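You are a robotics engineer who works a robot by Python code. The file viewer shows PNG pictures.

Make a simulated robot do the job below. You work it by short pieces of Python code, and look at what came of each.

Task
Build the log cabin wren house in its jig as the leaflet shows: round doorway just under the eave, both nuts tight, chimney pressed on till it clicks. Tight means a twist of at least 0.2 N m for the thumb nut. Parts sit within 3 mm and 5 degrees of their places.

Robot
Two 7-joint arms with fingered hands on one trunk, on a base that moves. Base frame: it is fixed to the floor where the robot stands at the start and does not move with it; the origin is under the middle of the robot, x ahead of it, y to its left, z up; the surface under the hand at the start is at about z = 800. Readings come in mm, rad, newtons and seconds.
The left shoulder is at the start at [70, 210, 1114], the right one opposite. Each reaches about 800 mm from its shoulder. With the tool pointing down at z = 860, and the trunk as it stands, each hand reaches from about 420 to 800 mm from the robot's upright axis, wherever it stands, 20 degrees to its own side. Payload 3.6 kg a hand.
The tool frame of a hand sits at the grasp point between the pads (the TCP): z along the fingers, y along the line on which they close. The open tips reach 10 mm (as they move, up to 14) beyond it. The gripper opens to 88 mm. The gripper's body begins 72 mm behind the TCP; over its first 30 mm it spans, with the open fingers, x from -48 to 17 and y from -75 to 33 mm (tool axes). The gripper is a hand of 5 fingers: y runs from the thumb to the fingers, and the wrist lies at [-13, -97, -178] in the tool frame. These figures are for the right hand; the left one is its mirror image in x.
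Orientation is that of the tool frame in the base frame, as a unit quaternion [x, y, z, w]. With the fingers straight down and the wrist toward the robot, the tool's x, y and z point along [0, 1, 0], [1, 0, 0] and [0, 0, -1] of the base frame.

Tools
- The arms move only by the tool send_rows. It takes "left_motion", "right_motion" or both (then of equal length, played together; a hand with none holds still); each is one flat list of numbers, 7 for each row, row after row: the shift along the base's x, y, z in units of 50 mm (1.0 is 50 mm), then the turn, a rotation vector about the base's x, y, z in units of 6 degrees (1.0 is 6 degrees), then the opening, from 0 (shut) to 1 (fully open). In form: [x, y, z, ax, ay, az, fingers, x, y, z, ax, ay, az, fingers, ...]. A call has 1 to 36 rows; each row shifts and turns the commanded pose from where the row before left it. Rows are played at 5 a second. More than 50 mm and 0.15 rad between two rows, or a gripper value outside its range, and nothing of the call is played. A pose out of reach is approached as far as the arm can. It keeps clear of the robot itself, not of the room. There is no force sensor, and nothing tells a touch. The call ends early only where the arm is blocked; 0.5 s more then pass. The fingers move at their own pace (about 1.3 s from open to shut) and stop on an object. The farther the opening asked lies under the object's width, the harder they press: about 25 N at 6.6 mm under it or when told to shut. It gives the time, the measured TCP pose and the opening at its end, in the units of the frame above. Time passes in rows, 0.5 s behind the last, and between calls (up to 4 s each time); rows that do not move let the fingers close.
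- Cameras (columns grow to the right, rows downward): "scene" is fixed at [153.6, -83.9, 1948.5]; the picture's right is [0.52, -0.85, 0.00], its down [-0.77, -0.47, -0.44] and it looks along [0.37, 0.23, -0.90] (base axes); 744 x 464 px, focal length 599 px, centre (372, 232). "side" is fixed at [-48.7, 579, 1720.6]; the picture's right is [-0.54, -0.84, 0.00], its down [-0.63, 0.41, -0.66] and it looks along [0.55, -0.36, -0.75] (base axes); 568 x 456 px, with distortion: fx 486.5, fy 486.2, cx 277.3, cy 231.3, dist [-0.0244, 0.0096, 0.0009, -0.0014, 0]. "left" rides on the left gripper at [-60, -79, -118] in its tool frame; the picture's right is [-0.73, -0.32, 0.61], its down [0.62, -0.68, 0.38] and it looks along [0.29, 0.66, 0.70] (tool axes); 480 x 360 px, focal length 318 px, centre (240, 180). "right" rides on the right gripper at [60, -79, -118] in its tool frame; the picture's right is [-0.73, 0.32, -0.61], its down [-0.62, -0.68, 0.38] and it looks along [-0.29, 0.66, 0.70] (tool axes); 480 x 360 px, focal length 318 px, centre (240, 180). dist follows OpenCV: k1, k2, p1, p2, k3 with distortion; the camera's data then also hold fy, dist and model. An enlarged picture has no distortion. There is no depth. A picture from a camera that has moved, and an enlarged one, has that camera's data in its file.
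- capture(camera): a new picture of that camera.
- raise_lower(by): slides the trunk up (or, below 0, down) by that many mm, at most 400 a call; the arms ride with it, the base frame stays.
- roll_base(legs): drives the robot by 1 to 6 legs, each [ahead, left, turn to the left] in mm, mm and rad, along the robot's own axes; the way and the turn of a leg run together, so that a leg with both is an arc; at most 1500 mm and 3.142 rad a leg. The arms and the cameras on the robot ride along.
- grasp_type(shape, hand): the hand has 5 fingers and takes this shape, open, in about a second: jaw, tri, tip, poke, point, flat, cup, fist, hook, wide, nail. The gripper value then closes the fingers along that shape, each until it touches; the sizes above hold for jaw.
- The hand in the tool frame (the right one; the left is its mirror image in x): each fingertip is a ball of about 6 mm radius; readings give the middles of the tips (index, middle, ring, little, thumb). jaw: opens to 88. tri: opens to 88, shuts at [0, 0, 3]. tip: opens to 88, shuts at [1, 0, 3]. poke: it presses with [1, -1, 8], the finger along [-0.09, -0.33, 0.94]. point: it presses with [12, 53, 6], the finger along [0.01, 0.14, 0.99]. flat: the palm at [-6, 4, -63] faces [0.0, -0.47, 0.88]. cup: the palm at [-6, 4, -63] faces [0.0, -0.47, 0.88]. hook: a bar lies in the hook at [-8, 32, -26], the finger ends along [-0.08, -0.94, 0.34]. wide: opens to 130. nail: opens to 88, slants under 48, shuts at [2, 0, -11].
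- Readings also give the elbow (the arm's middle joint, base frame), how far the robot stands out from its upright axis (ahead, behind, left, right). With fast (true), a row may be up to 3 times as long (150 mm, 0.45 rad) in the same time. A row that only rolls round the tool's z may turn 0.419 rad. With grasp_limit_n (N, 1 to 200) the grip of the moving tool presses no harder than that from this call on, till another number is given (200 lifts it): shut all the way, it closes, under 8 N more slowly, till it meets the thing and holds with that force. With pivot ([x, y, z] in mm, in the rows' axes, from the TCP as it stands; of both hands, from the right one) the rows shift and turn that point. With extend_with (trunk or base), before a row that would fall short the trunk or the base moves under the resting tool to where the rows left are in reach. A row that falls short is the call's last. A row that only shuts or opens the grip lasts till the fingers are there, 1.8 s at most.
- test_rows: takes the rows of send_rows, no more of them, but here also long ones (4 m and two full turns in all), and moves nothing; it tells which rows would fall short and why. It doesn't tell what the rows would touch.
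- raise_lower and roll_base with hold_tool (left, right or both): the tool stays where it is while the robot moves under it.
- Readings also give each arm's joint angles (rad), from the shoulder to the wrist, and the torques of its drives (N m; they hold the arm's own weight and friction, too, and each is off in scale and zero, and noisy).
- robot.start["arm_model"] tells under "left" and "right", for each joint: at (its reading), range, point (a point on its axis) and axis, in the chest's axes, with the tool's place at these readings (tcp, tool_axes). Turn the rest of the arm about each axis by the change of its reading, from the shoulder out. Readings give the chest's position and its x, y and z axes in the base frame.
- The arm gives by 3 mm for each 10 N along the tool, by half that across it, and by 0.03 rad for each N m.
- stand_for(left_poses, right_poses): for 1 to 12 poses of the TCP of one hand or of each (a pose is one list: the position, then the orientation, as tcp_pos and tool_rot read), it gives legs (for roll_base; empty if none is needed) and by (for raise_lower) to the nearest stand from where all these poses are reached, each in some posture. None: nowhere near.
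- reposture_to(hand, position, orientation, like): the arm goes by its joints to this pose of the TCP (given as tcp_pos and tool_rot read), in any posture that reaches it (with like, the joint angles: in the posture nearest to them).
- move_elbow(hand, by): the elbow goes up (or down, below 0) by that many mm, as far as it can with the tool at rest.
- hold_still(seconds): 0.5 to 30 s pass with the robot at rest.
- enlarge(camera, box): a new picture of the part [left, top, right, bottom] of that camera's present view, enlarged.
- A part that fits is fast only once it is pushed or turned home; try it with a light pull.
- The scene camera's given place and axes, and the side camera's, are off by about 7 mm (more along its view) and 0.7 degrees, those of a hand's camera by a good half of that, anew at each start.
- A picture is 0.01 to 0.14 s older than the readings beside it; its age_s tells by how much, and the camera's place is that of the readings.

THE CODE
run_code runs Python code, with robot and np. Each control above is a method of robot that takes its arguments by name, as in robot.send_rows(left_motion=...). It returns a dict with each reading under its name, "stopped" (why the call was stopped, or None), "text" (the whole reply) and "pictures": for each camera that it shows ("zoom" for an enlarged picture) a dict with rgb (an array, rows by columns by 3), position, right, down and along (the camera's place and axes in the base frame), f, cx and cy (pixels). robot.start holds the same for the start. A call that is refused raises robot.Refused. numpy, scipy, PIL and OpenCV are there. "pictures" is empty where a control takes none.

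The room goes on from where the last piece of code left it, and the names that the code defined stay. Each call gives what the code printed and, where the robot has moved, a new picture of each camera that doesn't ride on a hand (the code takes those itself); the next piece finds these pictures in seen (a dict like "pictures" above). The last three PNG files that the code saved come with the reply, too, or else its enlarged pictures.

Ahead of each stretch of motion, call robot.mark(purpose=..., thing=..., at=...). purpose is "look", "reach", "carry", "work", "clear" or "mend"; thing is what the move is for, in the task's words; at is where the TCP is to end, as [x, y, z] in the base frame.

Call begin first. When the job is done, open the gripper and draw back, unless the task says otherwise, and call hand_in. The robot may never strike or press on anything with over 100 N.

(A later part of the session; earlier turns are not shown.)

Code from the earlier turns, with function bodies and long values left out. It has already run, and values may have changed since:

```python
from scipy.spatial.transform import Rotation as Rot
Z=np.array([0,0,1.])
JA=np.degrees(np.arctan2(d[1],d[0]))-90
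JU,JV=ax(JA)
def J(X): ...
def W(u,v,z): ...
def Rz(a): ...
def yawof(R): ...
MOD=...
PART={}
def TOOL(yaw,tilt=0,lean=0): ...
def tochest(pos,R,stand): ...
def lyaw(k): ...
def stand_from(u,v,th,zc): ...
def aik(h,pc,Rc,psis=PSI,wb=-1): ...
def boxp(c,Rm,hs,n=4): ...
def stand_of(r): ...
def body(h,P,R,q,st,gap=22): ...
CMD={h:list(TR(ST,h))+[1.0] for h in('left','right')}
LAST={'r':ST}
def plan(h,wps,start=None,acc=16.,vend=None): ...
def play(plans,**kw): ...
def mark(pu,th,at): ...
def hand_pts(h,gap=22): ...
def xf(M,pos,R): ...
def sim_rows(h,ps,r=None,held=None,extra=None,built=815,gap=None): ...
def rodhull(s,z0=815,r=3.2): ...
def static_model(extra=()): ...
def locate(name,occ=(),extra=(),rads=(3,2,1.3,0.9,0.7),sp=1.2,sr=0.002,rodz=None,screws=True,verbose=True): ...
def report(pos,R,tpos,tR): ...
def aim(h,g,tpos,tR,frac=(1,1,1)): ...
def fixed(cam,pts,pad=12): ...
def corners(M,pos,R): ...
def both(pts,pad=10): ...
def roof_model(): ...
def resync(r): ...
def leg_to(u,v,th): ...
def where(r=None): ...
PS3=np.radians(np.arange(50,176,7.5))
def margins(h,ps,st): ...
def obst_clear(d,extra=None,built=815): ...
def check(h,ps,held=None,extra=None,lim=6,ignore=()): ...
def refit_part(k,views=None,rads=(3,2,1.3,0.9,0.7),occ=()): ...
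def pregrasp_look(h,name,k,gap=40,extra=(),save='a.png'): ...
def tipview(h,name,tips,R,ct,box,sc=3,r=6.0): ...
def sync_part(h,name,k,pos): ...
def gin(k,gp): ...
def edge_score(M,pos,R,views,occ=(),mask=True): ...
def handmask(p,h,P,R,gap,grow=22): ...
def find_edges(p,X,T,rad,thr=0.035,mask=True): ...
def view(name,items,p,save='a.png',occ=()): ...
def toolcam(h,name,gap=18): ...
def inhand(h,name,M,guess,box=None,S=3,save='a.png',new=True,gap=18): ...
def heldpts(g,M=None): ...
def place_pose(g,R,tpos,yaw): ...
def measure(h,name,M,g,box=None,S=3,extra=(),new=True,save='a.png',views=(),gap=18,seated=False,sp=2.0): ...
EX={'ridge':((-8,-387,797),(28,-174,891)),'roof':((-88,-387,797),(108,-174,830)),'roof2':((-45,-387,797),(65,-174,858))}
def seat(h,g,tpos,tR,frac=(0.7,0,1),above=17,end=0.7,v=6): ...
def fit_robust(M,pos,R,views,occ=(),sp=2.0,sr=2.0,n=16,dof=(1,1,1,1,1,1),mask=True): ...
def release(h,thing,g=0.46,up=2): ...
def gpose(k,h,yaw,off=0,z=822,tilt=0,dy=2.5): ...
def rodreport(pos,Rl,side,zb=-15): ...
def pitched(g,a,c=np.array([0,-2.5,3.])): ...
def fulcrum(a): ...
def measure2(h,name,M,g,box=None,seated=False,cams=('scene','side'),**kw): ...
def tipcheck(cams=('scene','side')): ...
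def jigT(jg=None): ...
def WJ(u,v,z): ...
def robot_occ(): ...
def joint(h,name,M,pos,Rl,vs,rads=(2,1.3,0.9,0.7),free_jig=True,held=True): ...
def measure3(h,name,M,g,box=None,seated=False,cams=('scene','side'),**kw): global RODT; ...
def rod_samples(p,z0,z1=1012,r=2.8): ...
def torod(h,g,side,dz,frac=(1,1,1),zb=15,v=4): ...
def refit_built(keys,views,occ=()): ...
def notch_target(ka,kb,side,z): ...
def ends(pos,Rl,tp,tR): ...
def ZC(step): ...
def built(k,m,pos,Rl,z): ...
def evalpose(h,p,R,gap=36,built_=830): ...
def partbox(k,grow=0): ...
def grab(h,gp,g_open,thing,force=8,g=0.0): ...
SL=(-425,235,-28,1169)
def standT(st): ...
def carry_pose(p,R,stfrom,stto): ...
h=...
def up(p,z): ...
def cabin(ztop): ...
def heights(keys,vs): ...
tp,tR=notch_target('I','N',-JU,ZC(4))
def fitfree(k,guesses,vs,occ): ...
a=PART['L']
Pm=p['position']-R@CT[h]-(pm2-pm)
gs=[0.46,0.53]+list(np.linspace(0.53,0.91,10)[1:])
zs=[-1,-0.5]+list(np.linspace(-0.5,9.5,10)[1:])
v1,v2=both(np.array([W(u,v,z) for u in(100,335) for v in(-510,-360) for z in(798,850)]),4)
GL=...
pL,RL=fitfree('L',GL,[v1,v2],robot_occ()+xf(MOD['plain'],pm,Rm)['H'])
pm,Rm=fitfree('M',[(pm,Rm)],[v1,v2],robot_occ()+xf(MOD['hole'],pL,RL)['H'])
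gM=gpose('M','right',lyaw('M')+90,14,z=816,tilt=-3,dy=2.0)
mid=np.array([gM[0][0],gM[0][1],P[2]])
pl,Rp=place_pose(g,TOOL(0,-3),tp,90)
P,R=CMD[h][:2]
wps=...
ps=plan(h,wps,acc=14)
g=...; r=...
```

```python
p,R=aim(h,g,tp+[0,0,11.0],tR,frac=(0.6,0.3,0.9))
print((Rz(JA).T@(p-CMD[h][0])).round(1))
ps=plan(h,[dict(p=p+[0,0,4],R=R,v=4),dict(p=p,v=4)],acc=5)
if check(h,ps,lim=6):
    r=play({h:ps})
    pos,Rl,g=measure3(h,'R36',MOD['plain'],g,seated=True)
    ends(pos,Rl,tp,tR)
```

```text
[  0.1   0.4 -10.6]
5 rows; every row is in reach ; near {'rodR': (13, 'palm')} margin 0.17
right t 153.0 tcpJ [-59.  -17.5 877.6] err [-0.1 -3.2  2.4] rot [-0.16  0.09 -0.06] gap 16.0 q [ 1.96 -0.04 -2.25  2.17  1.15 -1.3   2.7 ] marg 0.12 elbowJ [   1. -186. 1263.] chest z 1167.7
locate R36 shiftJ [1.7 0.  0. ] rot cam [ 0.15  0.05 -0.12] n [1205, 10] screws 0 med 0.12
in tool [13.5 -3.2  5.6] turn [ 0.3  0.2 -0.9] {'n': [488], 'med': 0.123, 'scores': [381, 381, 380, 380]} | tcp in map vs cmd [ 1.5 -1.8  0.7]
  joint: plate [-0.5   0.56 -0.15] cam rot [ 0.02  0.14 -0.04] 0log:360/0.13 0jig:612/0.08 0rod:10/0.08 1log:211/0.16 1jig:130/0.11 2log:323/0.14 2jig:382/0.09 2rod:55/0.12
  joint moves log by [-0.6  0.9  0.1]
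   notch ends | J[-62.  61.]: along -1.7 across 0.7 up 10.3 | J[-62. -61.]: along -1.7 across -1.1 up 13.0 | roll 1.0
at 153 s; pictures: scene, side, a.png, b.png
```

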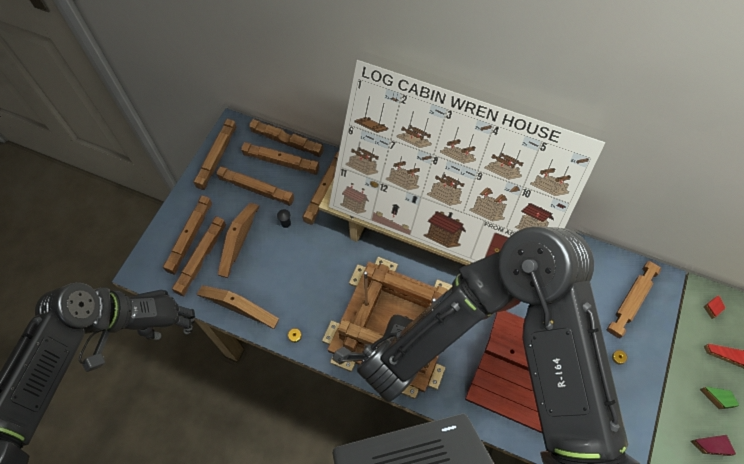

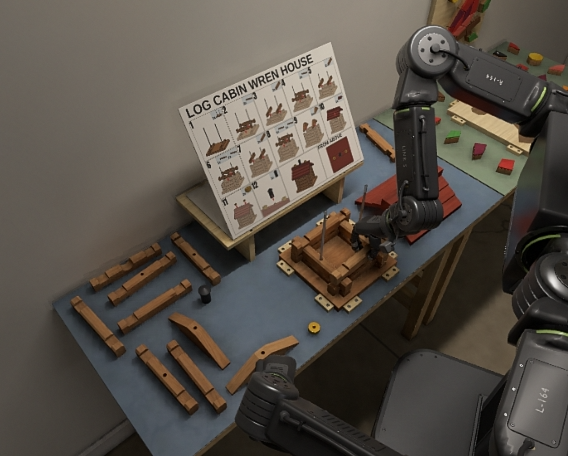

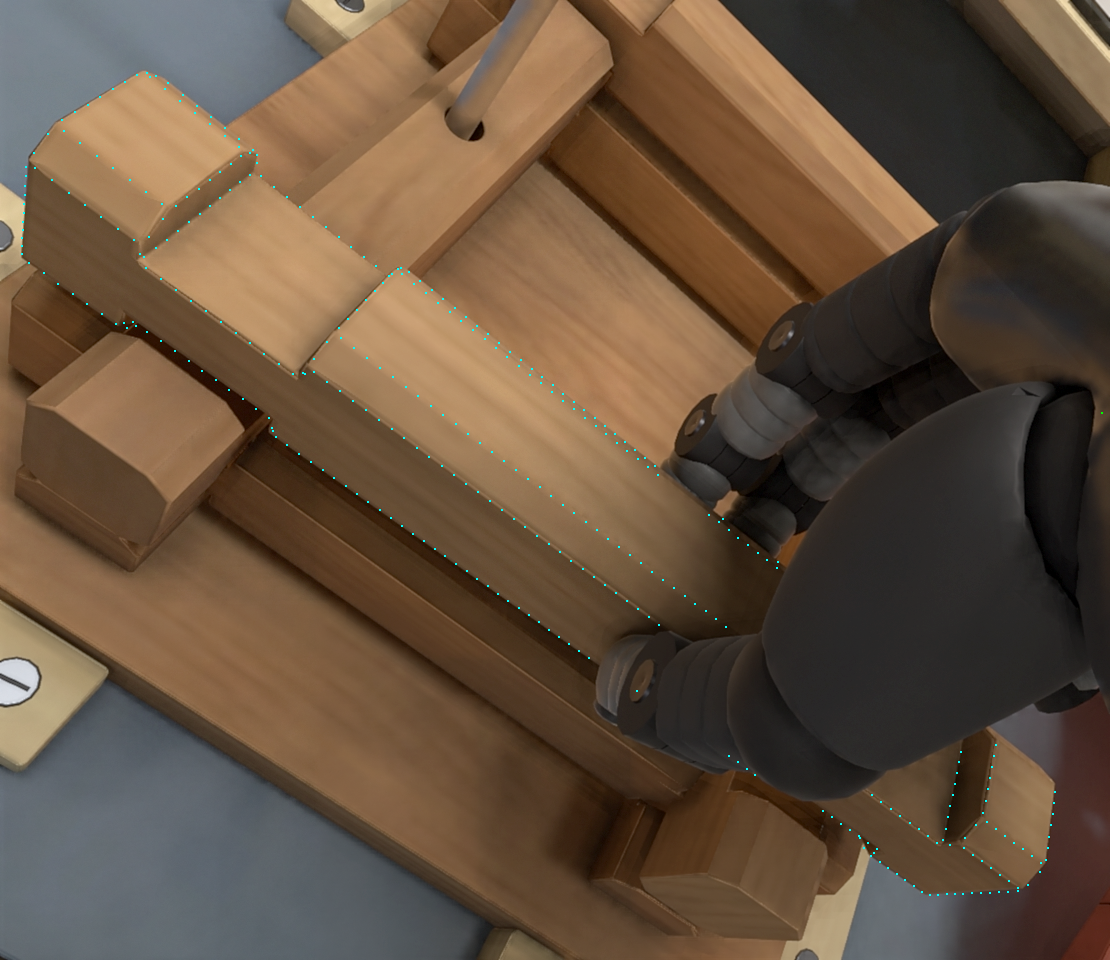

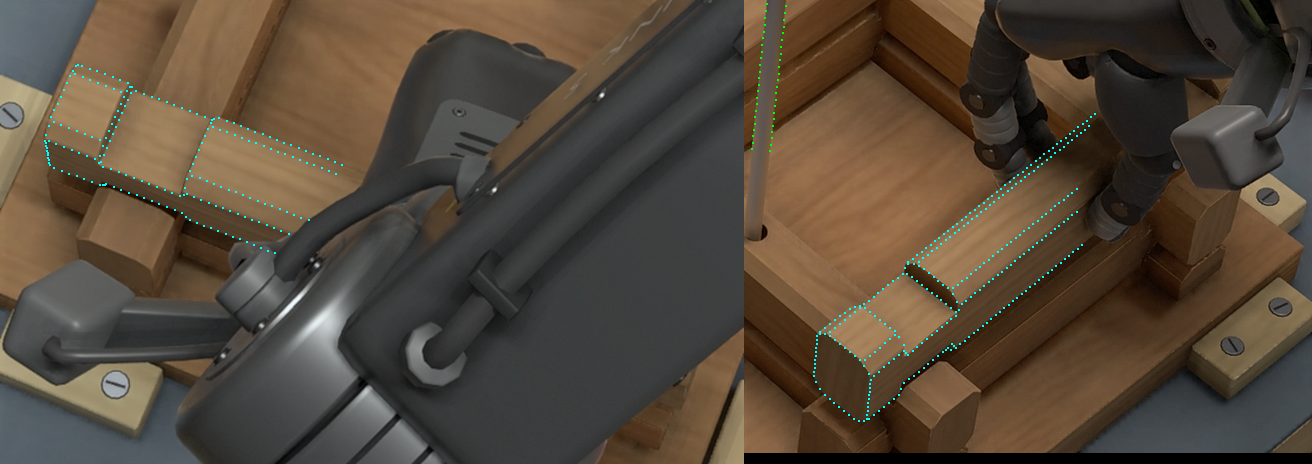

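```python
p,R=aim(h,g,tp+[0,0,10.3],tR,frac=(0,0,0.6))
print((Rz(JA).T@(p-CMD[h][0])).round(1))
r=play({h:plan(h,[dict(p=p,R=R,v=2)],acc=3)})
pos,Rl,g=measure3(h,'R37',MOD['plain'],g,seated=True)
ends(pos,Rl,tp,tR)
```

```text
[-0.5  1.5 -1.3]
right t 154.0 tcpJ [-59.4 -15.3 876.4] err [-1.2 -1.9  1.8] rot [-0.26  0.02  0.03] gap 16.0 q [ 1.92 -0.02 -2.22  2.15  1.14 -1.34  2.68] marg 0.08 elbowJ [   6. -189. 1257.] chest z 1165.9
locate R37 shiftJ [ 1.7 -0.9 -1.4] rot cam [ 0.17 -0.06 -0.22] n [1184, 9] screws 0 med 0.12
in tool [13.3 -3.1  5.4] turn [ 0.   0.2 -0.1] {'n': [482], 'med': 0.116, 'scores': [366, 366, 366, 366]} | tcp in map vs cmd [ 0.  -0.7 -0.7]
  joint: plate [-0.48  0.57 -0.16] cam rot [ 0.04  0.02 -0.14] 0log:355/0.12 0jig:603/0.07 0rod:10/0.08 1log:205/0.17 1jig:125/0.11 2log:322/0.15 2jig:377/0.09 2rod:59/0.13
  joint moves log by [-0.5  0.9  0. ]
   notch ends | J[-62.  61.]: along 0.3 across 1.0 up 8.3 | J[-62. -61.]: along 0.3 across -0.1 up 11.1 | roll 1.0
at 154 s; pictures: scene, side, a.png, b.png
```

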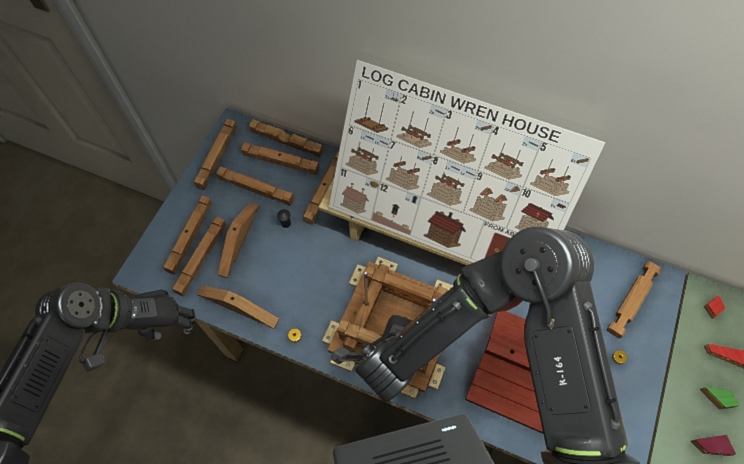

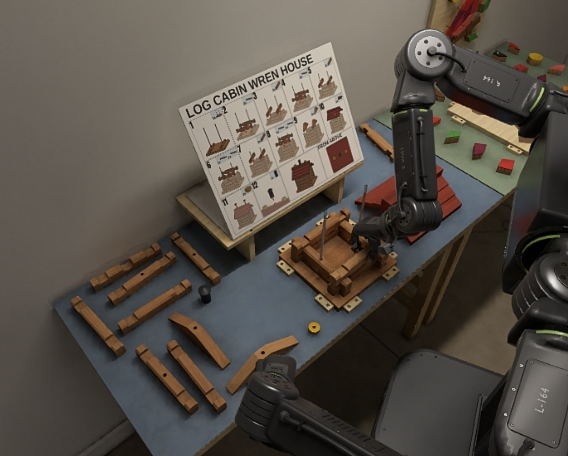

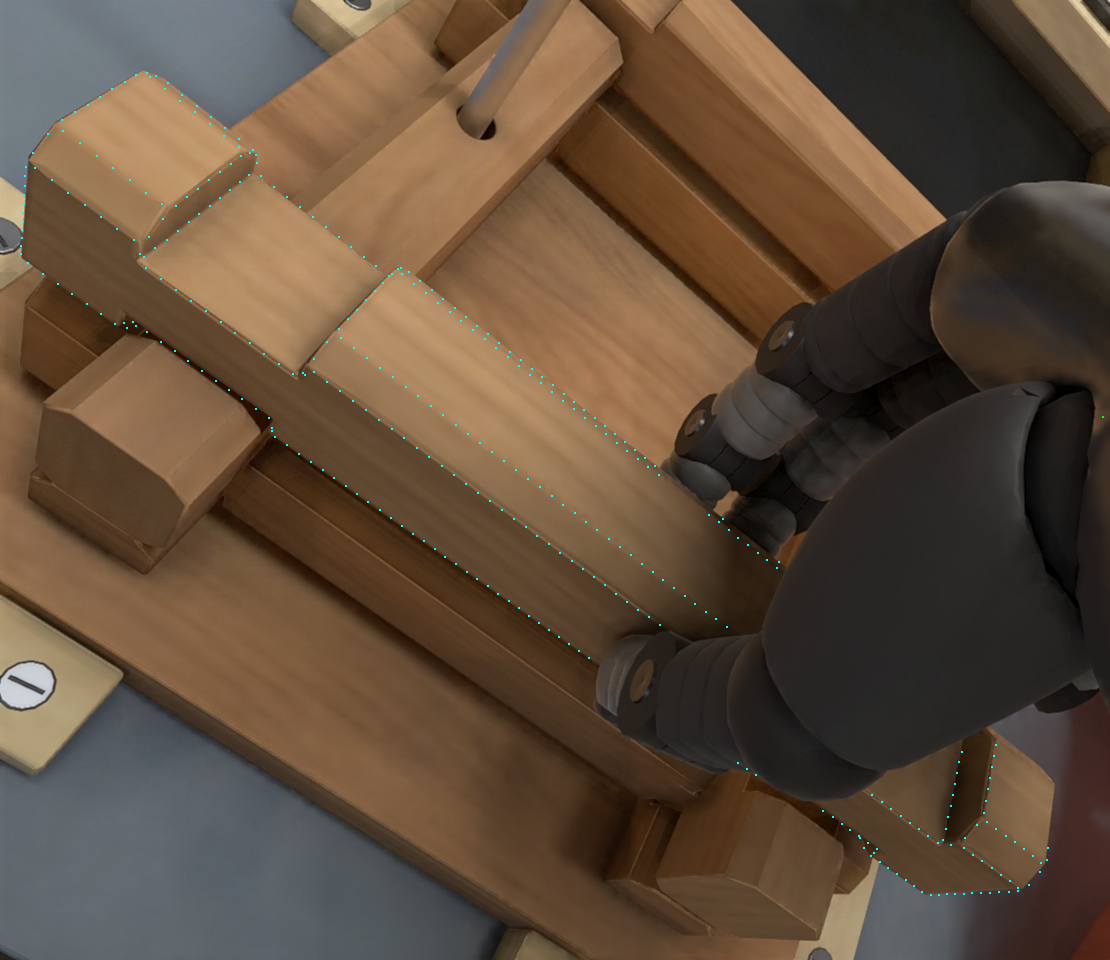

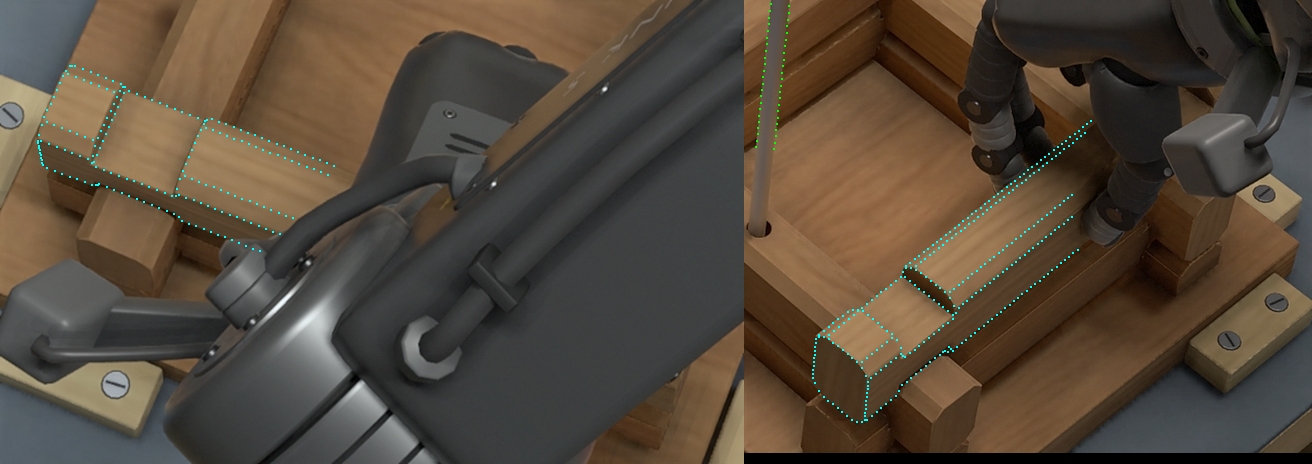

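```python
p,R=aim(h,g,tp+[0,0,9.7],tR,frac=(0,0,0.75))
print((Rz(JA).T@(p-CMD[h][0])).round(1))
ps=[(p,R,0.0)]+plan(h,[dict(p=p-[0,0,7.5],R=R,v=3)],start=[p,R,0.0],acc=4)
r=play({h:ps})
pos,Rl,g=measure3(h,'R38',MOD['plain'],g,seated=True)
ends(pos,Rl,tp,tR)
```

```text
[ 0.2 -0.5 -0. ]
right t 155.5 tcpJ [-59.  -15.  869.6] err [-0.6 -1.5  3.2] rot [-0.1   0.01  0.4 ] gap 16.0 q [ 1.91 -0.02 -2.24  2.15  1.13 -1.34  2.69] marg 0.08 elbowJ [   9. -188. 1248.] chest z 1166.0
locate R38 shiftJ [ 0.7  0.  -1.7] rot cam [ 0.21 -0.07 -0.16] n [1135, 4] screws 0 med 0.14
in tool [14.  -3.   4.3] turn [ 0.3  4.3 -0.4] {'n': [455], 'med': 0.113, 'scores': [349, 346, 343, 342]} | tcp in map vs cmd [ 0.  -1.8  0.7]
  joint: plate [-0.58  0.68 -0.21] cam rot [-0.02  0.04 -0.16] 0log:343/0.16 0jig:561/0.09 0rod:5/0.15 1log:212/0.17 1jig:117/0.10 2log:324/0.15 2jig:373/0.11 2rod:56/0.16
  joint moves log by [-0.6  1.1  0.3]
   notch ends | J[-62.  61.]: along 0.6 across 0.7 up 7.1 | J[-62. -61.]: along 0.7 across -0.0 up 1.6 | roll 1.4
at 155 s; pictures: scene, side, a.png, b.png
```

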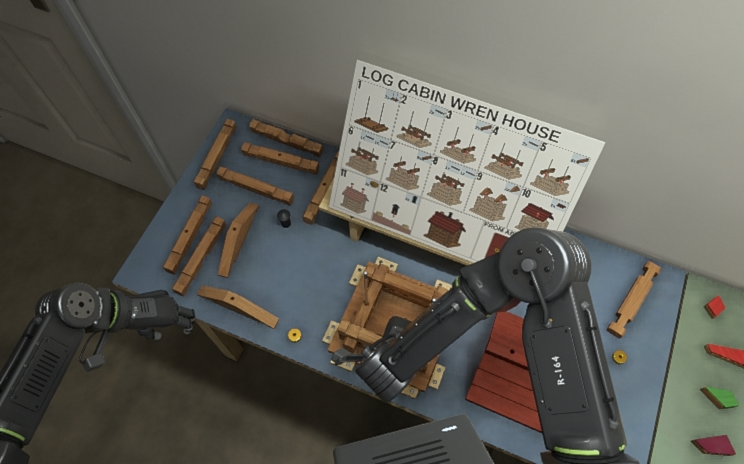

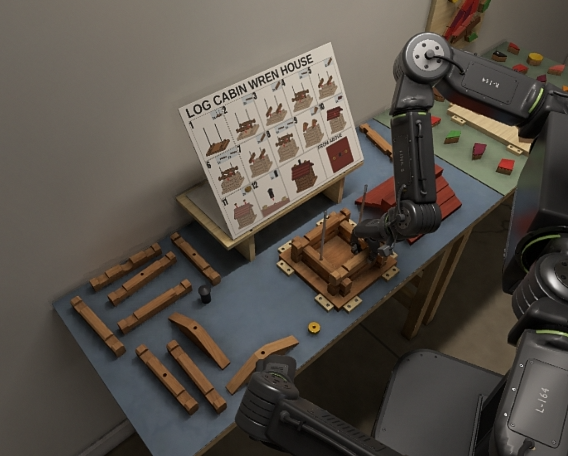

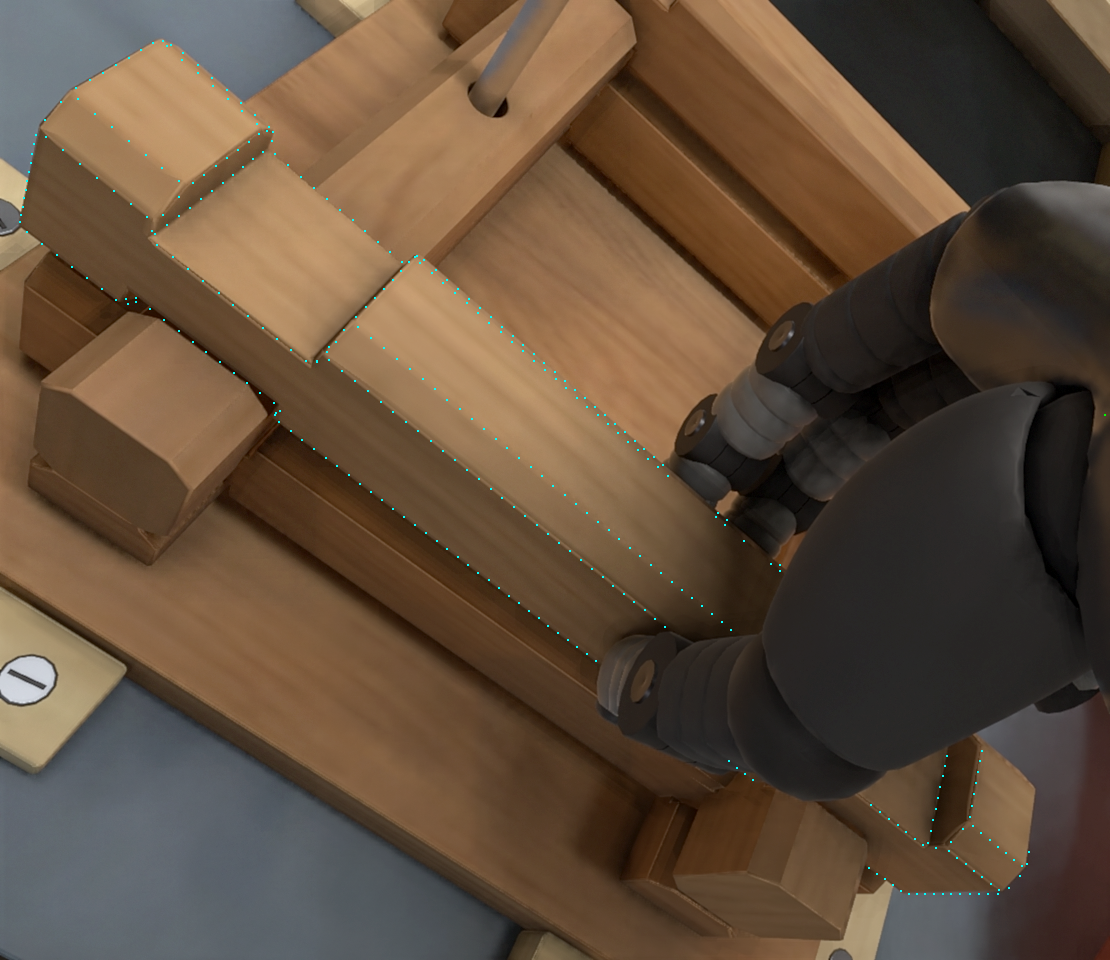

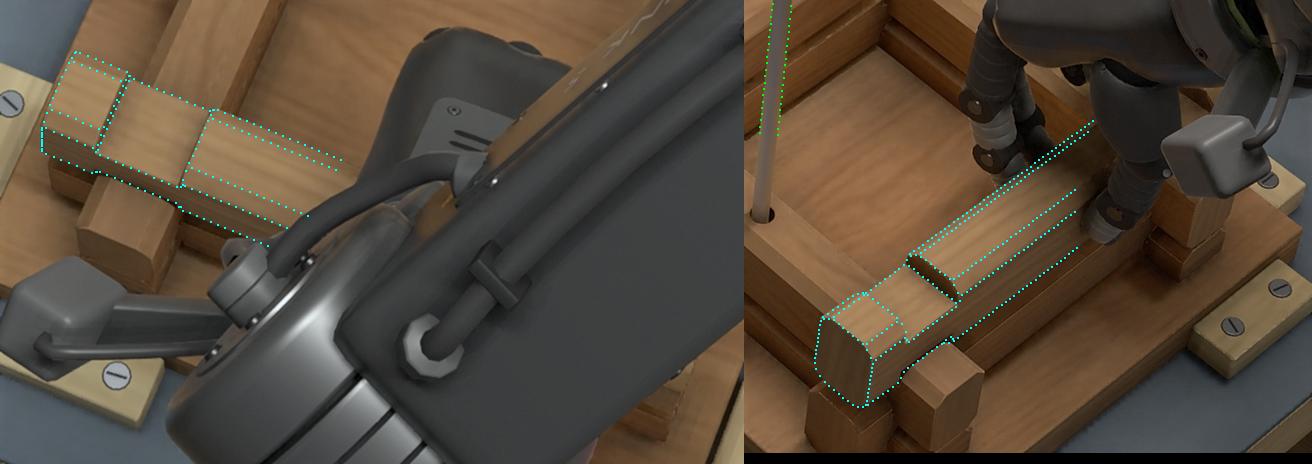

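```python
def swing(h,piv,deg,shift,n=3):
    P,R,gg=CMD[h];o=[]
    for i in range(1,n+1):
        Q=Rz(deg*i/n);o.append((piv+Q@(P-piv)+np.array(shift)*i/n,Q@R,gg))
    return o
mark('work','plain log',CMD[h][0]-[0,0,3])
r=play({h:swing(h,W(-62,-61,860),-1.0,-0.4*JV-2.5*Z)})
pos,Rl,g=measure3(h,'R39',MOD['plain'],g,seated=True)
ends(pos,Rl,tp,tR)
```

```text
right t 156.5 tcpJ [-57.5 -16.4 866.7] err [ 0.3 -2.2  1.7] rot [-0.07 -0.38  0.18] gap 16.0 q [ 1.9  -0.03 -2.24  2.14  1.13 -1.35  2.71] marg 0.07 elbowJ [   9. -185. 1247.] chest z 1165.9
locate R39 shiftJ [ 1.7  0.3 -1.2] rot cam [-0.02 -0.08 -0.16] n [1105, 2] screws 0 med 0.13
in tool [13.7 -2.6  4.7] turn [-0.3 -2.5 -0.4] {'n': [449], 'med': 0.106, 'scores': [344, 343, 342, 342]} | tcp in map vs cmd [ 0.7 -0.8 -1. ]
  joint: plate [-0.55  0.59 -0.15] cam rot [-0.13  0.07 -0.15] 0log:328/0.12 0jig:553/0.08 0rod:3/0.08 1log:206/0.14 1jig:126/0.10 2log:308/0.16 2jig:305/0.10 2rod:38/0.11
  joint moves log by [-0.5  0.8 -0. ]
   notch ends | J[-62.  61.]: along -0.3 across -1.2 up 0.2 | J[-62. -61.]: along -0.3 across -1.0 up 0.5 | roll 1.2
at 156 s; pictures: scene, side, a.png, b.png
```

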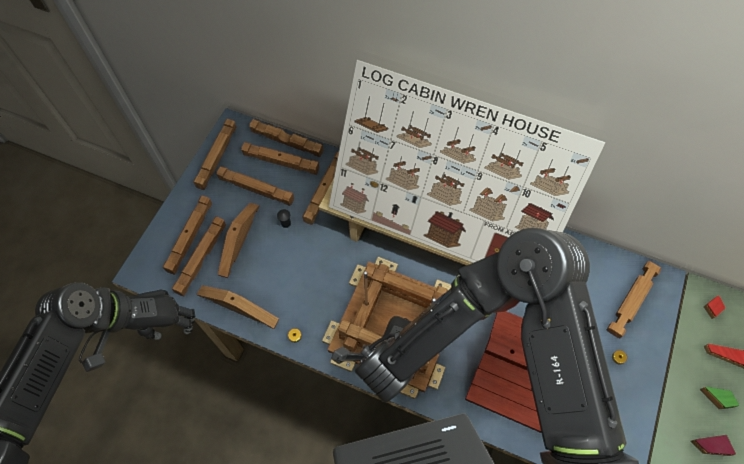

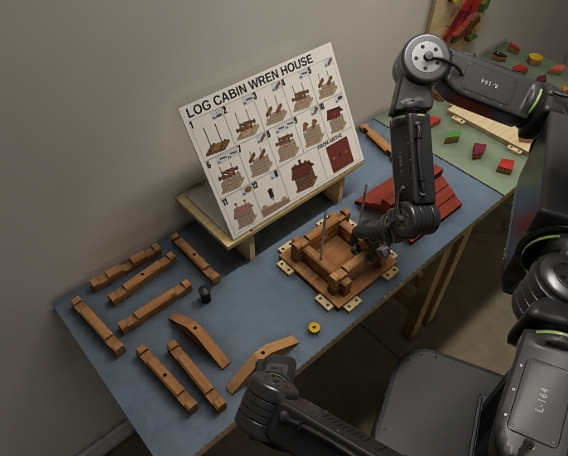

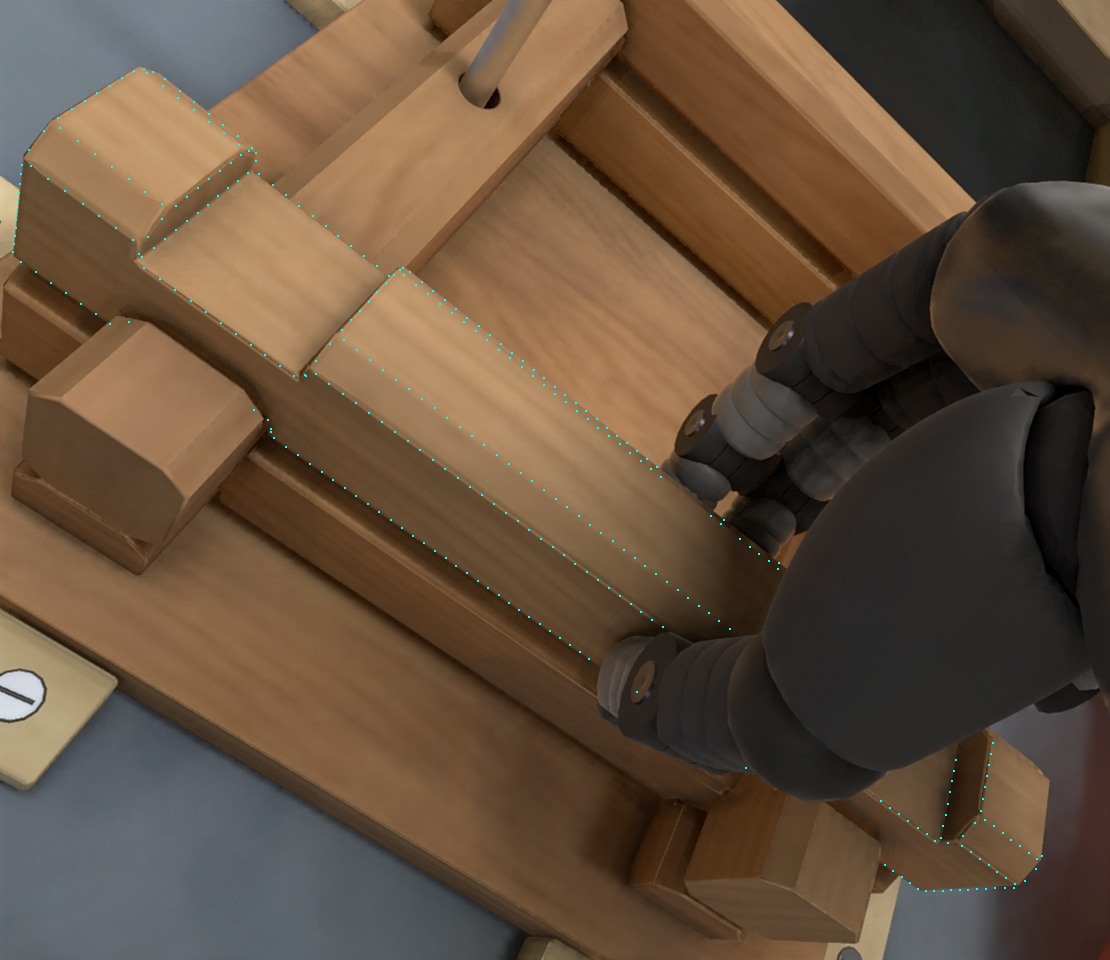

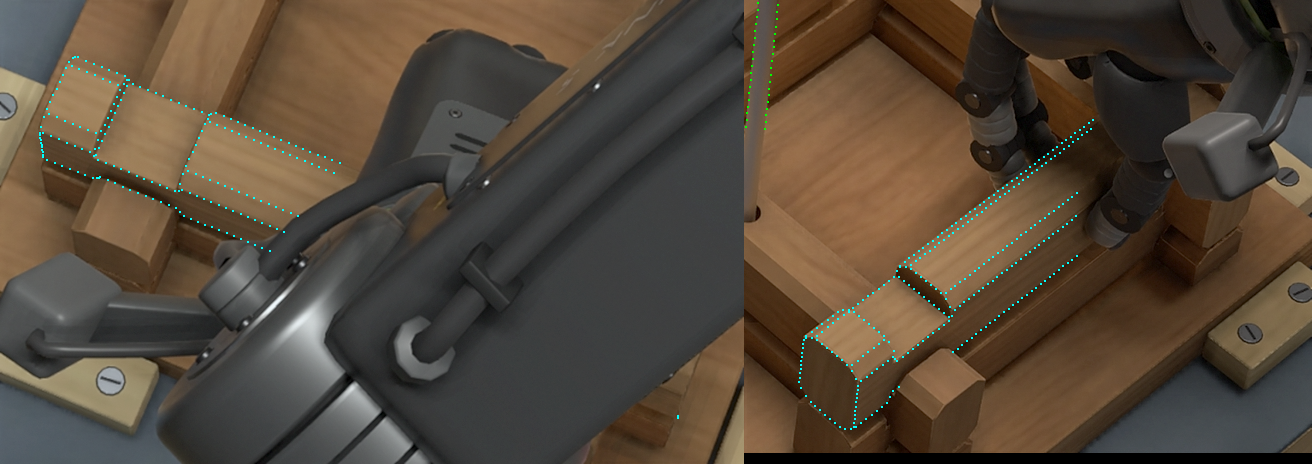

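```python
r=release(h,'plain log',g=0.42)
built('M','plain',pos,Rl,ZC(4))
v1,v2=both(np.array([W(u,v,z) for u in(130,335) for v in(-470,-360) for z in(798,830)]),4)
GL=[(W(235,-409.6+dv,808),Rz(JA+yw)@Rot.from_euler('x',90,degrees=True).as_matrix()) for dv in (-8,-12,-16) for yw in(-11,-14,-17)]
pL,RL=fitfree('L',GL,[v1,v2],robot_occ())
print('yaw',yawof(RL)-JA,RL.round(3))
PART['L']['pos'],PART['L']['R']=pL,RL
view('',[(MOD['hole'],pL,RL)],v2,'b.png',robot_occ());view('',[(MOD['hole'],pL,RL)],v1,'c.png',robot_occ())
```

```text
right t 158.1 tcpJ [-57.7 -16.6 866.5] err [-0.  -2.9  2.6] rot [-0.07 -0.38  0.18] gap 36.6 q [ 1.9  -0.03 -2.24  2.14  1.13 -1.35  2.71] marg 0.07 elbowJ [   9. -185. 1247.] chest z 1165.9
L [ 232.7 -421.4  808. ] [ 43.1 -10.6   0.2] {'n': [727, 512], 'med': 0.105}
yaw -13.84951064674965 [[ 0.995  0.001 -0.095]
 [-0.095  0.006 -0.995]
 [-0.001  1.     0.006]]
at 158 s; pictures: scene, side, b.png, c.png
```

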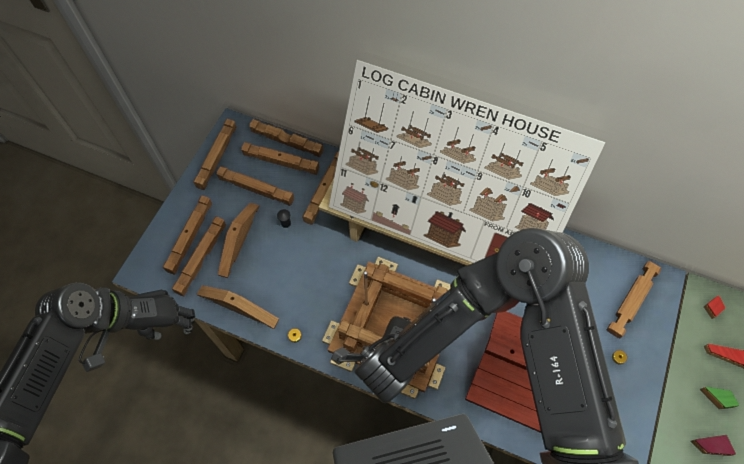

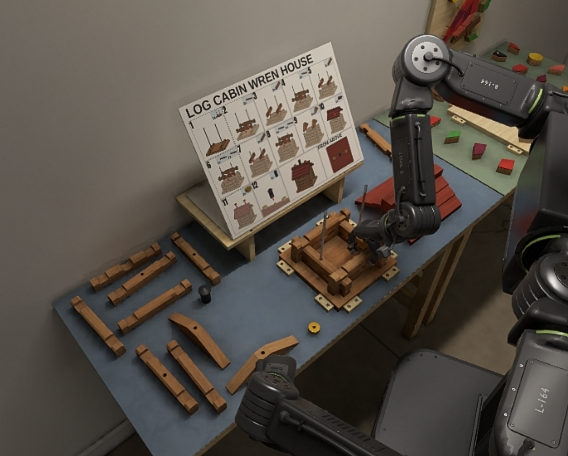

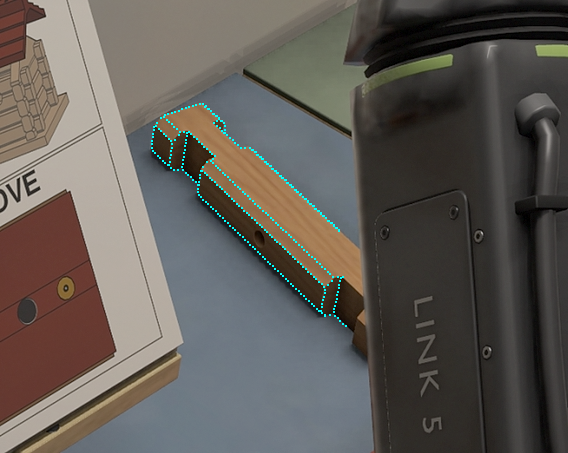

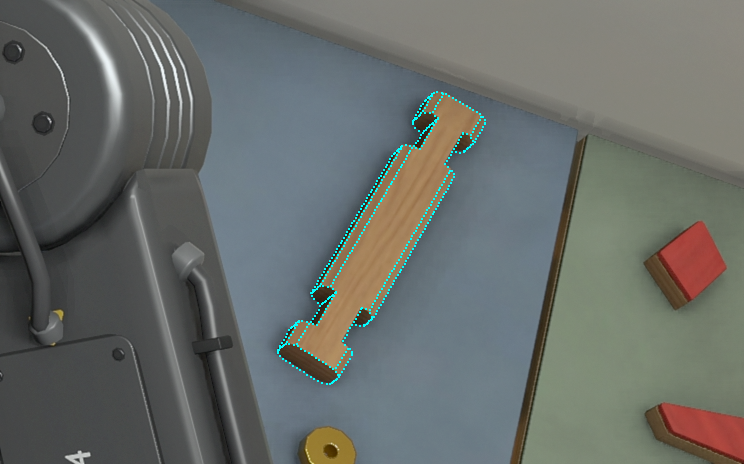

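```python
st=stand_of(LAST['r'])
GR=np.array([-33,-2.5,3.5]);GLf=np.array([-31,-2.5,6.])
def hand_over(C,psi,tR_):
    Rr=TOOL(psi+90,tR_);Rl_=TOOL(psi-90,90-tR_);return (C-Rr@GR,Rr),(C-Rl_@GLf,Rl_)
def bm(h,p,R,st):
    ss=[s for s in aik(h,*tochest(p,R,st),psis=PS3) if s[2][1]<1.75]
    return max(ss,key=lambda s:s[0]) if ss else None
res=[]
for u,v in [(-100,-200),(-100,-100),(-100,0),(-100,100),(-100,200),(-40,-280),(-40,-200),(-40,200),(-40,0),(-40,-100),(-40,100),(30,-250),(30,-150)]:
  for z in (960,1020,1080):
    for psi in (-15,0,15,30,45,60):
      for t in (30,45,60):
        A,B=hand_over(W(u,v,z),psi,t);a=bm('right',*A,st)
        if a is None or a[0]<0.1: continue
        b=bm('left',*B,st)
        if b is None or b[0]<0.1: continue
        cl=99
        for hh,X,s_ in(('right',A,a),('left',B,b)):
            d=body(hh,X[0],X[1],s_[2],st,40);d['log']=boxp(W(u,v,z),Rz(JA+psi),(88,15,15),7);cl=min(cl,min(x[0] for x in obst_clear(d,EX).values()))
        res.append((round(min(a[0],b[0]),2),cl,(u,v,z,psi,t),a[2].round(2),b[2].round(2)))
res.sort(key=lambda x:-x[0])
for x in [x for x in res if x[1]>=35][:22]: print(x)
```

```text
(np.float64(0.49), 51, (-40, 100, 1080, 45, 30), array([ 1.47,  0.49, -1.36,  1.72,  2.37, -0.9 , -0.96]), array([ 0.37,  0.82, -0.26,  2.03,  2.19, -0.72, -1.  ]))
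(np.float64(0.48), 51, (-40, 100, 1080, 30, 45), array([ 0.91,  0.44, -0.84,  1.94,  1.8 , -0.83, -0.61]), array([ 0.89,  0.96, -0.75,  1.83,  2.39, -0.93, -1.05]))
(np.float64(0.46), 61, (-40, 200, 1080, 45, 45), array([ 1.27,  0.17, -1.19,  1.32,  2.4 , -0.94, -1.17]), array([ 0.72,  1.09, -0.52,  1.74,  2.38, -0.92, -1.06]))
(np.float64(0.46), 51, (-40, 100, 1080, 45, 45), array([ 1.17,  0.48, -1.11,  1.71,  2.38, -0.92, -1.07]), array([ 0.54,  0.84, -0.3 ,  2.05,  1.88, -0.88, -0.63]))
(np.float64(0.45), 49, (-100, 200, 1080, 45, 45), array([ 1.23,  0.18, -1.22,  1.54,  2.28, -0.77, -1.02]), array([ 0.33,  1.17, -0.13,  1.91,  2.41, -0.96, -1.05]))
(np.float64(0.43), 86, (-40, 200, 1080, 45, 30), array([ 1.5 ,  0.16, -1.39,  1.31,  2.39, -0.94, -1.04]), array([ 0.45,  0.87, -0.18,  1.71,  2.41, -0.98, -1.18]))
(np.float64(0.43), 40, (-40, 100, 1080, 45, 60), array([ 0.89,  0.4 , -0.88,  1.68,  2.41, -0.98, -1.2 ]), array([ 0.94,  1.01, -0.71,  2.04,  1.85, -0.89, -0.44]))
(np.float64(0.42), 38, (-40, 200, 1080, 45, 60), array([ 1.05,  0.12, -0.99,  1.3 ,  2.44, -0.98, -1.32]), array([ 1.32,  1.2 , -1.18,  1.75,  2.37, -0.9 , -0.95]))
(np.float64(0.42), 51, (-40, 100, 1080, 30, 30), array([ 1.33,  0.53, -1.21,  1.92,  1.88, -0.76, -0.45]), array([ 0.58,  0.77, -0.41,  1.8 ,  2.41, -1.  , -1.16]))
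(np.float64(0.4), 66, (-100, 100, 1080, 30, 30), array([ 1.11,  0.38, -1.  ,  2.08,  1.5 , -0.94, -0.15]), array([ 0.33,  0.84, -0.18,  1.99,  2.41, -1.02, -1.11]))
(np.float64(0.4), 41, (-100, 100, 1080, 30, 45), array([ 0.88,  0.41, -0.9 ,  2.12,  1.57, -0.76, -0.36]), array([ 0.62,  1.08, -0.48,  2.03,  2.39, -0.94, -1.02]))
(np.float64(0.39), 60, (-100, 100, 1020, 45, 30), array([ 1.35,  0.48, -1.44,  1.9 ,  2.17, -0.71, -0.86]), array([-0.02,  0.78, -0.02,  2.12,  2.25, -0.82, -1.2 ]))
(np.float64(0.38), 86, (-100, 200, 1080, 45, 30), array([ 1.49,  0.15, -1.4 ,  1.51,  2.25, -0.79, -0.85]), array([ 0.17,  0.9 ,  0.09,  1.87,  2.42, -1.03, -1.15]))
(np.float64(0.38), 51, (-40, 200, 1020, 45, 30), array([ 1.41,  0.16, -1.45,  1.31,  2.38, -0.89, -1.14]), array([ 0.35,  0.81, -0.19,  1.64,  2.41, -1.03, -1.34]))
(np.float64(0.37), 36, (-40, 100, 1020, 30, 30), array([ 1.11,  0.5 , -1.14,  1.91,  1.74, -0.8 , -0.52]), array([ 0.47,  0.73, -0.42,  1.73,  2.41, -1.05, -1.32]))
(np.float64(0.37), 52, (30, -150, 1020, 15, 60), array([-0.14,  0.88,  0.06,  2.14,  2.46, -0.97, -1.33]), array([ 1.38,  0.31, -1.44,  1.62,  2.12, -0.66, -0.8 ]))
(np.float64(0.36), 36, (-40, 0, 1080, 30, 60), array([ 0.54,  0.7 , -0.59,  2.15,  2.22, -0.78, -1.  ]), array([ 1.11,  0.79, -0.92,  2.05,  1.86, -0.9 , -0.44]))
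(np.float64(0.35), 37, (-100, 100, 1020, 30, 30), array([ 0.88,  0.36, -0.96,  2.08,  1.4 , -0.98, -0.28]), array([ 0.26,  0.89, -0.3 ,  1.92,  2.51, -1.01, -1.37]))
(np.float64(0.34), 52, (-100, 200, 1020, 60, 30), array([ 1.41,  0.05, -1.46,  1.24,  2.47, -1.07, -1.28]), array([-0.14,  0.78,  0.24,  2.01,  2.27, -0.81, -1.22]))
(np.float64(0.33), 47, (-100, 200, 1020, 45, 30), array([ 1.4 ,  0.16, -1.46,  1.51,  2.24, -0.74, -0.96]), array([ 0.09,  0.83,  0.07,  1.8 ,  2.41, -1.09, -1.3 ]))
(np.float64(0.33), 51, (-40, 0, 1080, 30, 30), array([ 0.97,  0.71, -0.78,  2.18,  1.83, -1.03, -0.42]), array([ 0.58,  0.7 , -0.57,  2.03,  2.19, -0.72, -1.  ]))
(np.float64(0.33), 49, (-40, 0, 1080, 30, 45), array([ 0.7 ,  0.68, -0.6 ,  2.18,  1.94, -0.92, -0.64]), array([ 0.73,  0.69, -0.59,  2.06,  1.88, -0.89, -0.63]))
at 158 s; pictures: none, as the robot has not moved
```

```python
gI=np.array([-31,-2.5,6.])
for nm,s_ in(('here',st),('left stand',stand_from(*SL))):
  for z in (ZC(5),ZC(7)):
    for tilt in (5,0,-5,-10):
      for lean in (0,4):
        R=TOOL(-90,tilt,lean);p=W(0,-61,z)-R@gI
        o=[]
        for s in aik('left',*tochest(p,R,s_),psis=PS3):
            if s[2][1]<1.75 and s[0]>0.15:
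                c=obst_clear(body('left',p,R,s[2],s_,36),None);o.append((c['rodL'][0],c['rodL'][1],round(s[0],2),c['rodR'][0]))
        print(nm,z,tilt,lean,(min(o),max(o)) if o else None)
```

```text
here 874.4 5 0 ((7, 'fore', np.float64(0.18), 11), (18, 'cam', np.float64(0.59), 11))
here 874.4 5 4 ((6, 'fore', np.float64(0.23), 3), (14, 'fore', np.float64(0.5), 3))
here 874.4 0 0 ((13, 'fore', np.float64(0.22), 11), (27, 'fore', np.float64(0.56), 11))
here 874.4 0 4 ((8, 'fore', np.float64(0.18), 3), (23, 'wrist', np.float64(0.63), 3))
here 874.4 -5 0 ((16, 'fore', np.float64(0.17), 11), (35, 'fore', np.float64(0.58), 11))
here 874.4 -5 4 ((17, 'fore', np.float64(0.22), 3), (33, 'wrist', np.float64(0.58), 3))
here 874.4 -10 0 ((26, 'fore', np.float64(0.21), 11), (46, 'fore', np.float64(0.48), 11))
here 874.4 -10 4 ((21, 'fore', np.float64(0.16), 2), (45, 'wrist', np.float64(0.48), 2))
here 904.4 5 0 ((23, 'blk', np.float64(0.26), 11), (29, 'brk', np.float64(0.56), 11))
here 904.4 5 4 ((15, 'blk', np.float64(0.3), 4), (29, 'flange', np.float64(0.19), 4))
here 904.4 0 0 ((27, 'blk', np.float64(0.21), 11), (40, 'brk', np.float64(0.53), 11))
here 904.4 0 4 ((26, 'blk', np.float64(0.25), 4), (40, 'blk', np.float64(0.33), 4))
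here 904.4 -5 0 ((40, 'blk', np.float64(0.34), 11), (51, 'brk', np.float64(0.48), 11))
here 904.4 -5 4 ((35, 'blk', np.float64(0.39), 4), (51, 'blk', np.float64(0.36), 4))
here 904.4 -10 0 ((46, 'blk', np.float64(0.28), 11), (60, 'palm', np.float64(0.52), 11))
here 904.4 -10 4 ((42, 'blk', np.float64(0.31), 4), (60, 'palm', np.float64(0.49), 4))
left stand 874.4 5 0 ((4, 'wrist', np.float64(0.2), 11), (9, 'wrist', np.float64(0.68), 11))
left stand 874.4 5 4 ((-1, 'wrist', np.float64(0.71), 3), (7, 'wrist', np.float64(0.21), 3))
left stand 874.4 0 0 ((9, 'fore', np.float64(0.22), 11), (21, 'wrist', np.float64(0.22), 11))
left stand 874.4 0 4 ((9, 'fore', np.float64(0.21), 3), (15, 'wrist', np.float64(0.52), 3))
left stand 874.4 -5 0 ((16, 'fore', np.float64(0.21), 11), (38, 'wrist', np.float64(0.24), 11))
left stand 874.4 -5 4 ((15, 'fore', np.float64(0.2), 3), (31, 'wrist', np.float64(0.24), 3))
left stand 874.4 -10 0 ((23, 'fore', np.float64(0.2), 11), (54, 'wrist', np.float64(0.25), 11))
left stand 874.4 -10 4 ((23, 'fore', np.float64(0.19), 2), (52, 'wrist', np.float64(0.15), 2))
left stand 904.4 5 0 ((17, 'blk', np.float64(0.77), 11), (28, 'blk', np.float64(0.25), 11))
left stand 904.4 5 4 ((14, 'blk', np.float64(0.75), 4), (26, 'blk', np.float64(0.24), 4))
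left stand 904.4 0 0 ((32, 'blk', np.float64(0.59), 11), (40, 'brk', np.float64(0.24), 11))
left stand 904.4 0 4 ((27, 'blk', np.float64(0.47), 4), (37, 'fore', np.float64(0.22), 4))
left stand 904.4 -5 0 ((46, 'fore', np.float64(0.23), 11), (51, 'brk', np.float64(0.26), 11))
left stand 904.4 -5 4 ((44, 'blk', np.float64(0.48), 4), (52, 'blk', np.float64(0.16), 4))
left stand 904.4 -10 0 ((54, 'fore', np.float64(0.22), 11), (60, 'palm', np.float64(0.61), 11))
left stand 904.4 -10 4 ((53, 'fore', np.float64(0.21), 4), (60, 'palm', np.float64(0.61), 4))
at 158 s; pictures: none, as the robot has not moved
```

```python
from scipy.spatial import cKDTree
def hand_over(C,psi,tR_,mis=7):
    Rr=TOOL(psi+90,tR_);Rl_=TOOL(psi-90,90-tR_-mis);return (C-Rr@GR,Rr),(C-Rl_@GLf,Rl_)
def handgap(A,B,ga=30,gb=42):
    a={k:A[0]+v@A[1].T for k,v in hand_pts('right',ga).items()};b={k:B[0]+v@B[1].T for k,v in hand_pts('left',gb).items()}
    return min((round(cKDTree(x).query(y)[0].min(),1),ka,kb) for ka,x in a.items() for kb,y in b.items())
res=[]
for u,v in [(30,-150),(30,-190),(0,-160),(0,-200),(50,-170),(30,-230)]:
  for z in (1000,1030,1060):
    for psi in (5,15,25):
      for t in (45,52,60):
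        A,B=hand_over(W(u,v,z),psi,t);a=bm('right',*A,st)
        if a is None or a[0]<0.1: continue
        b=bm('left',*B,st)
        if b is None or b[0]<0.1: continue
        cl=99
        for hh,X,s_ in(('right',A,a),('left',B,b)):
            d=body(hh,X[0],X[1],s_[2],st,40);d['log']=boxp(W(u,v,z),Rz(JA+psi),(88,15,15),7);cl=min(cl,min(x[0] for x in obst_clear(d,EX).values()))
        res.append((round(min(a[0],b[0]),2),cl,(u,v,z,psi,t),a[2].round(2),b[2].round(2)))
res.sort(key=lambda x:-x[0])
for x in [x for x in res if x[1]>=35][:10]: print(x)
print(handgap(*hand_over(W(30,-150,1020),15,52)))
gL=gpose('L','right',lyaw('L')+90,-33,z=812.5,tilt=0,dy=2.5);print(J(gL[0]))
P,R=CMD[h][:2]
wps=[dict(p=up(P,1062),b=20,v=35),dict(p=W(35,-120,1068),R=TOOL(45,0),b=50),dict(p=W(135,-310,1005),R=TOOL(72,0),b=80),dict(p=gL[0]+[0,0,85],R=gL[1],g=0.54,b=35),dict(p=gL[0]+[0,0,35],v=25)]
ps=plan(h,wps)
print(margins(h,ps,st));print(check(h,ps,extra=EX,lim=6))
```

```text
(np.float64(0.41), 48, (30, -150, 1000, 15, 60), array([-0.16,  0.86,  0.03,  2.11,  2.45, -0.99, -1.39]), array([ 1.48,  0.28, -1.57,  1.6 ,  2.12, -0.65, -0.75]))
(np.float64(0.38), 46, (50, -170, 1030, 15, 52), array([-0.11,  1.05,  0.09,  2.12,  2.49, -0.97, -1.28]), array([ 1.41,  0.22, -1.44,  1.52,  2.17, -0.66, -0.84]))
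(np.float64(0.37), 46, (30, -190, 1000, 15, 52), array([-0.31,  0.98,  0.21,  2.14,  2.46, -1.04, -1.35]), array([ 1.35,  0.22, -1.49,  1.6 ,  2.06, -0.57, -0.77]))
(np.float64(0.36), 62, (30, -150, 1030, 15, 60), array([-0.11,  0.78,  0.13,  2.16,  2.35, -1.04, -1.2 ]), array([ 1.53,  0.28, -1.54,  1.61,  2.13, -0.68, -0.7 ]))
(np.float64(0.36), 36, (50, -170, 1030, 15, 45), array([-0.06,  1.08,  0.08,  2.15,  2.36, -0.99, -1.13]), array([ 1.28,  0.24, -1.34,  1.53,  2.18, -0.65, -0.94]))
(np.float64(0.36), 64, (50, -170, 1060, 15, 52), array([-0.04,  0.98,  0.16,  2.15,  2.4 , -1.03, -1.1 ]), array([ 1.45,  0.22, -1.41,  1.52,  2.17, -0.69, -0.78]))
(np.float64(0.35), 38, (30, -150, 1000, 15, 52), array([-0.12,  0.89,  0.06,  2.16,  2.3 , -0.99, -1.22]), array([ 1.35,  0.32, -1.47,  1.62,  2.15, -0.63, -0.88]))
(np.float64(0.35), 49, (50, -170, 1030, 15, 60), array([-0.13,  0.9 ,  0.12,  2.08,  2.51, -1.04, -1.32]), array([ 1.54,  0.18, -1.54,  1.49,  2.15, -0.69, -0.73]))
(np.float64(0.34), 67, (30, -150, 1060, 25, 45), array([ 0.23,  1.12, -0.14,  2.12,  2.45, -1.07, -1.12]), array([ 1.18,  0.36, -1.17,  1.81,  1.68, -0.63, -0.41]))
(np.float64(0.34), 58, (50, -170, 1060, 15, 45), array([ 0.03,  1.01,  0.15,  2.17,  2.29, -1.06, -0.96]), array([ 1.33,  0.24, -1.31,  1.54,  2.17, -0.67, -0.86]))
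(np.float64(5.7), 'ring', 'fing')
[ 201.262 -411.028  812.5  ]
0.24/140/j7 0.24/140/j6 0.27/148/j2 0.31/148/j4 0.31/155/j4 0.32/155/j4 0.32/155/j1 0.25/148/j4 0.18/132/j4 0.13/125/j4 0.11/110/j4 0.10/102/j4 0.12/88/j4 0.15/88/j4 0.21/80/j4 0.31/88/j4 0.40/88/j6 0.38/88/j6 0.36/88/j6 0.43/95/j6 0.48/102/j6 0.49/102/j6 0.51/110/j3 0.54/110/j5
24 rows; every row is in reach ; near {'rodR': (13, 'palm')} margin 0.1
True
at 158 s; pictures: scene, side
```

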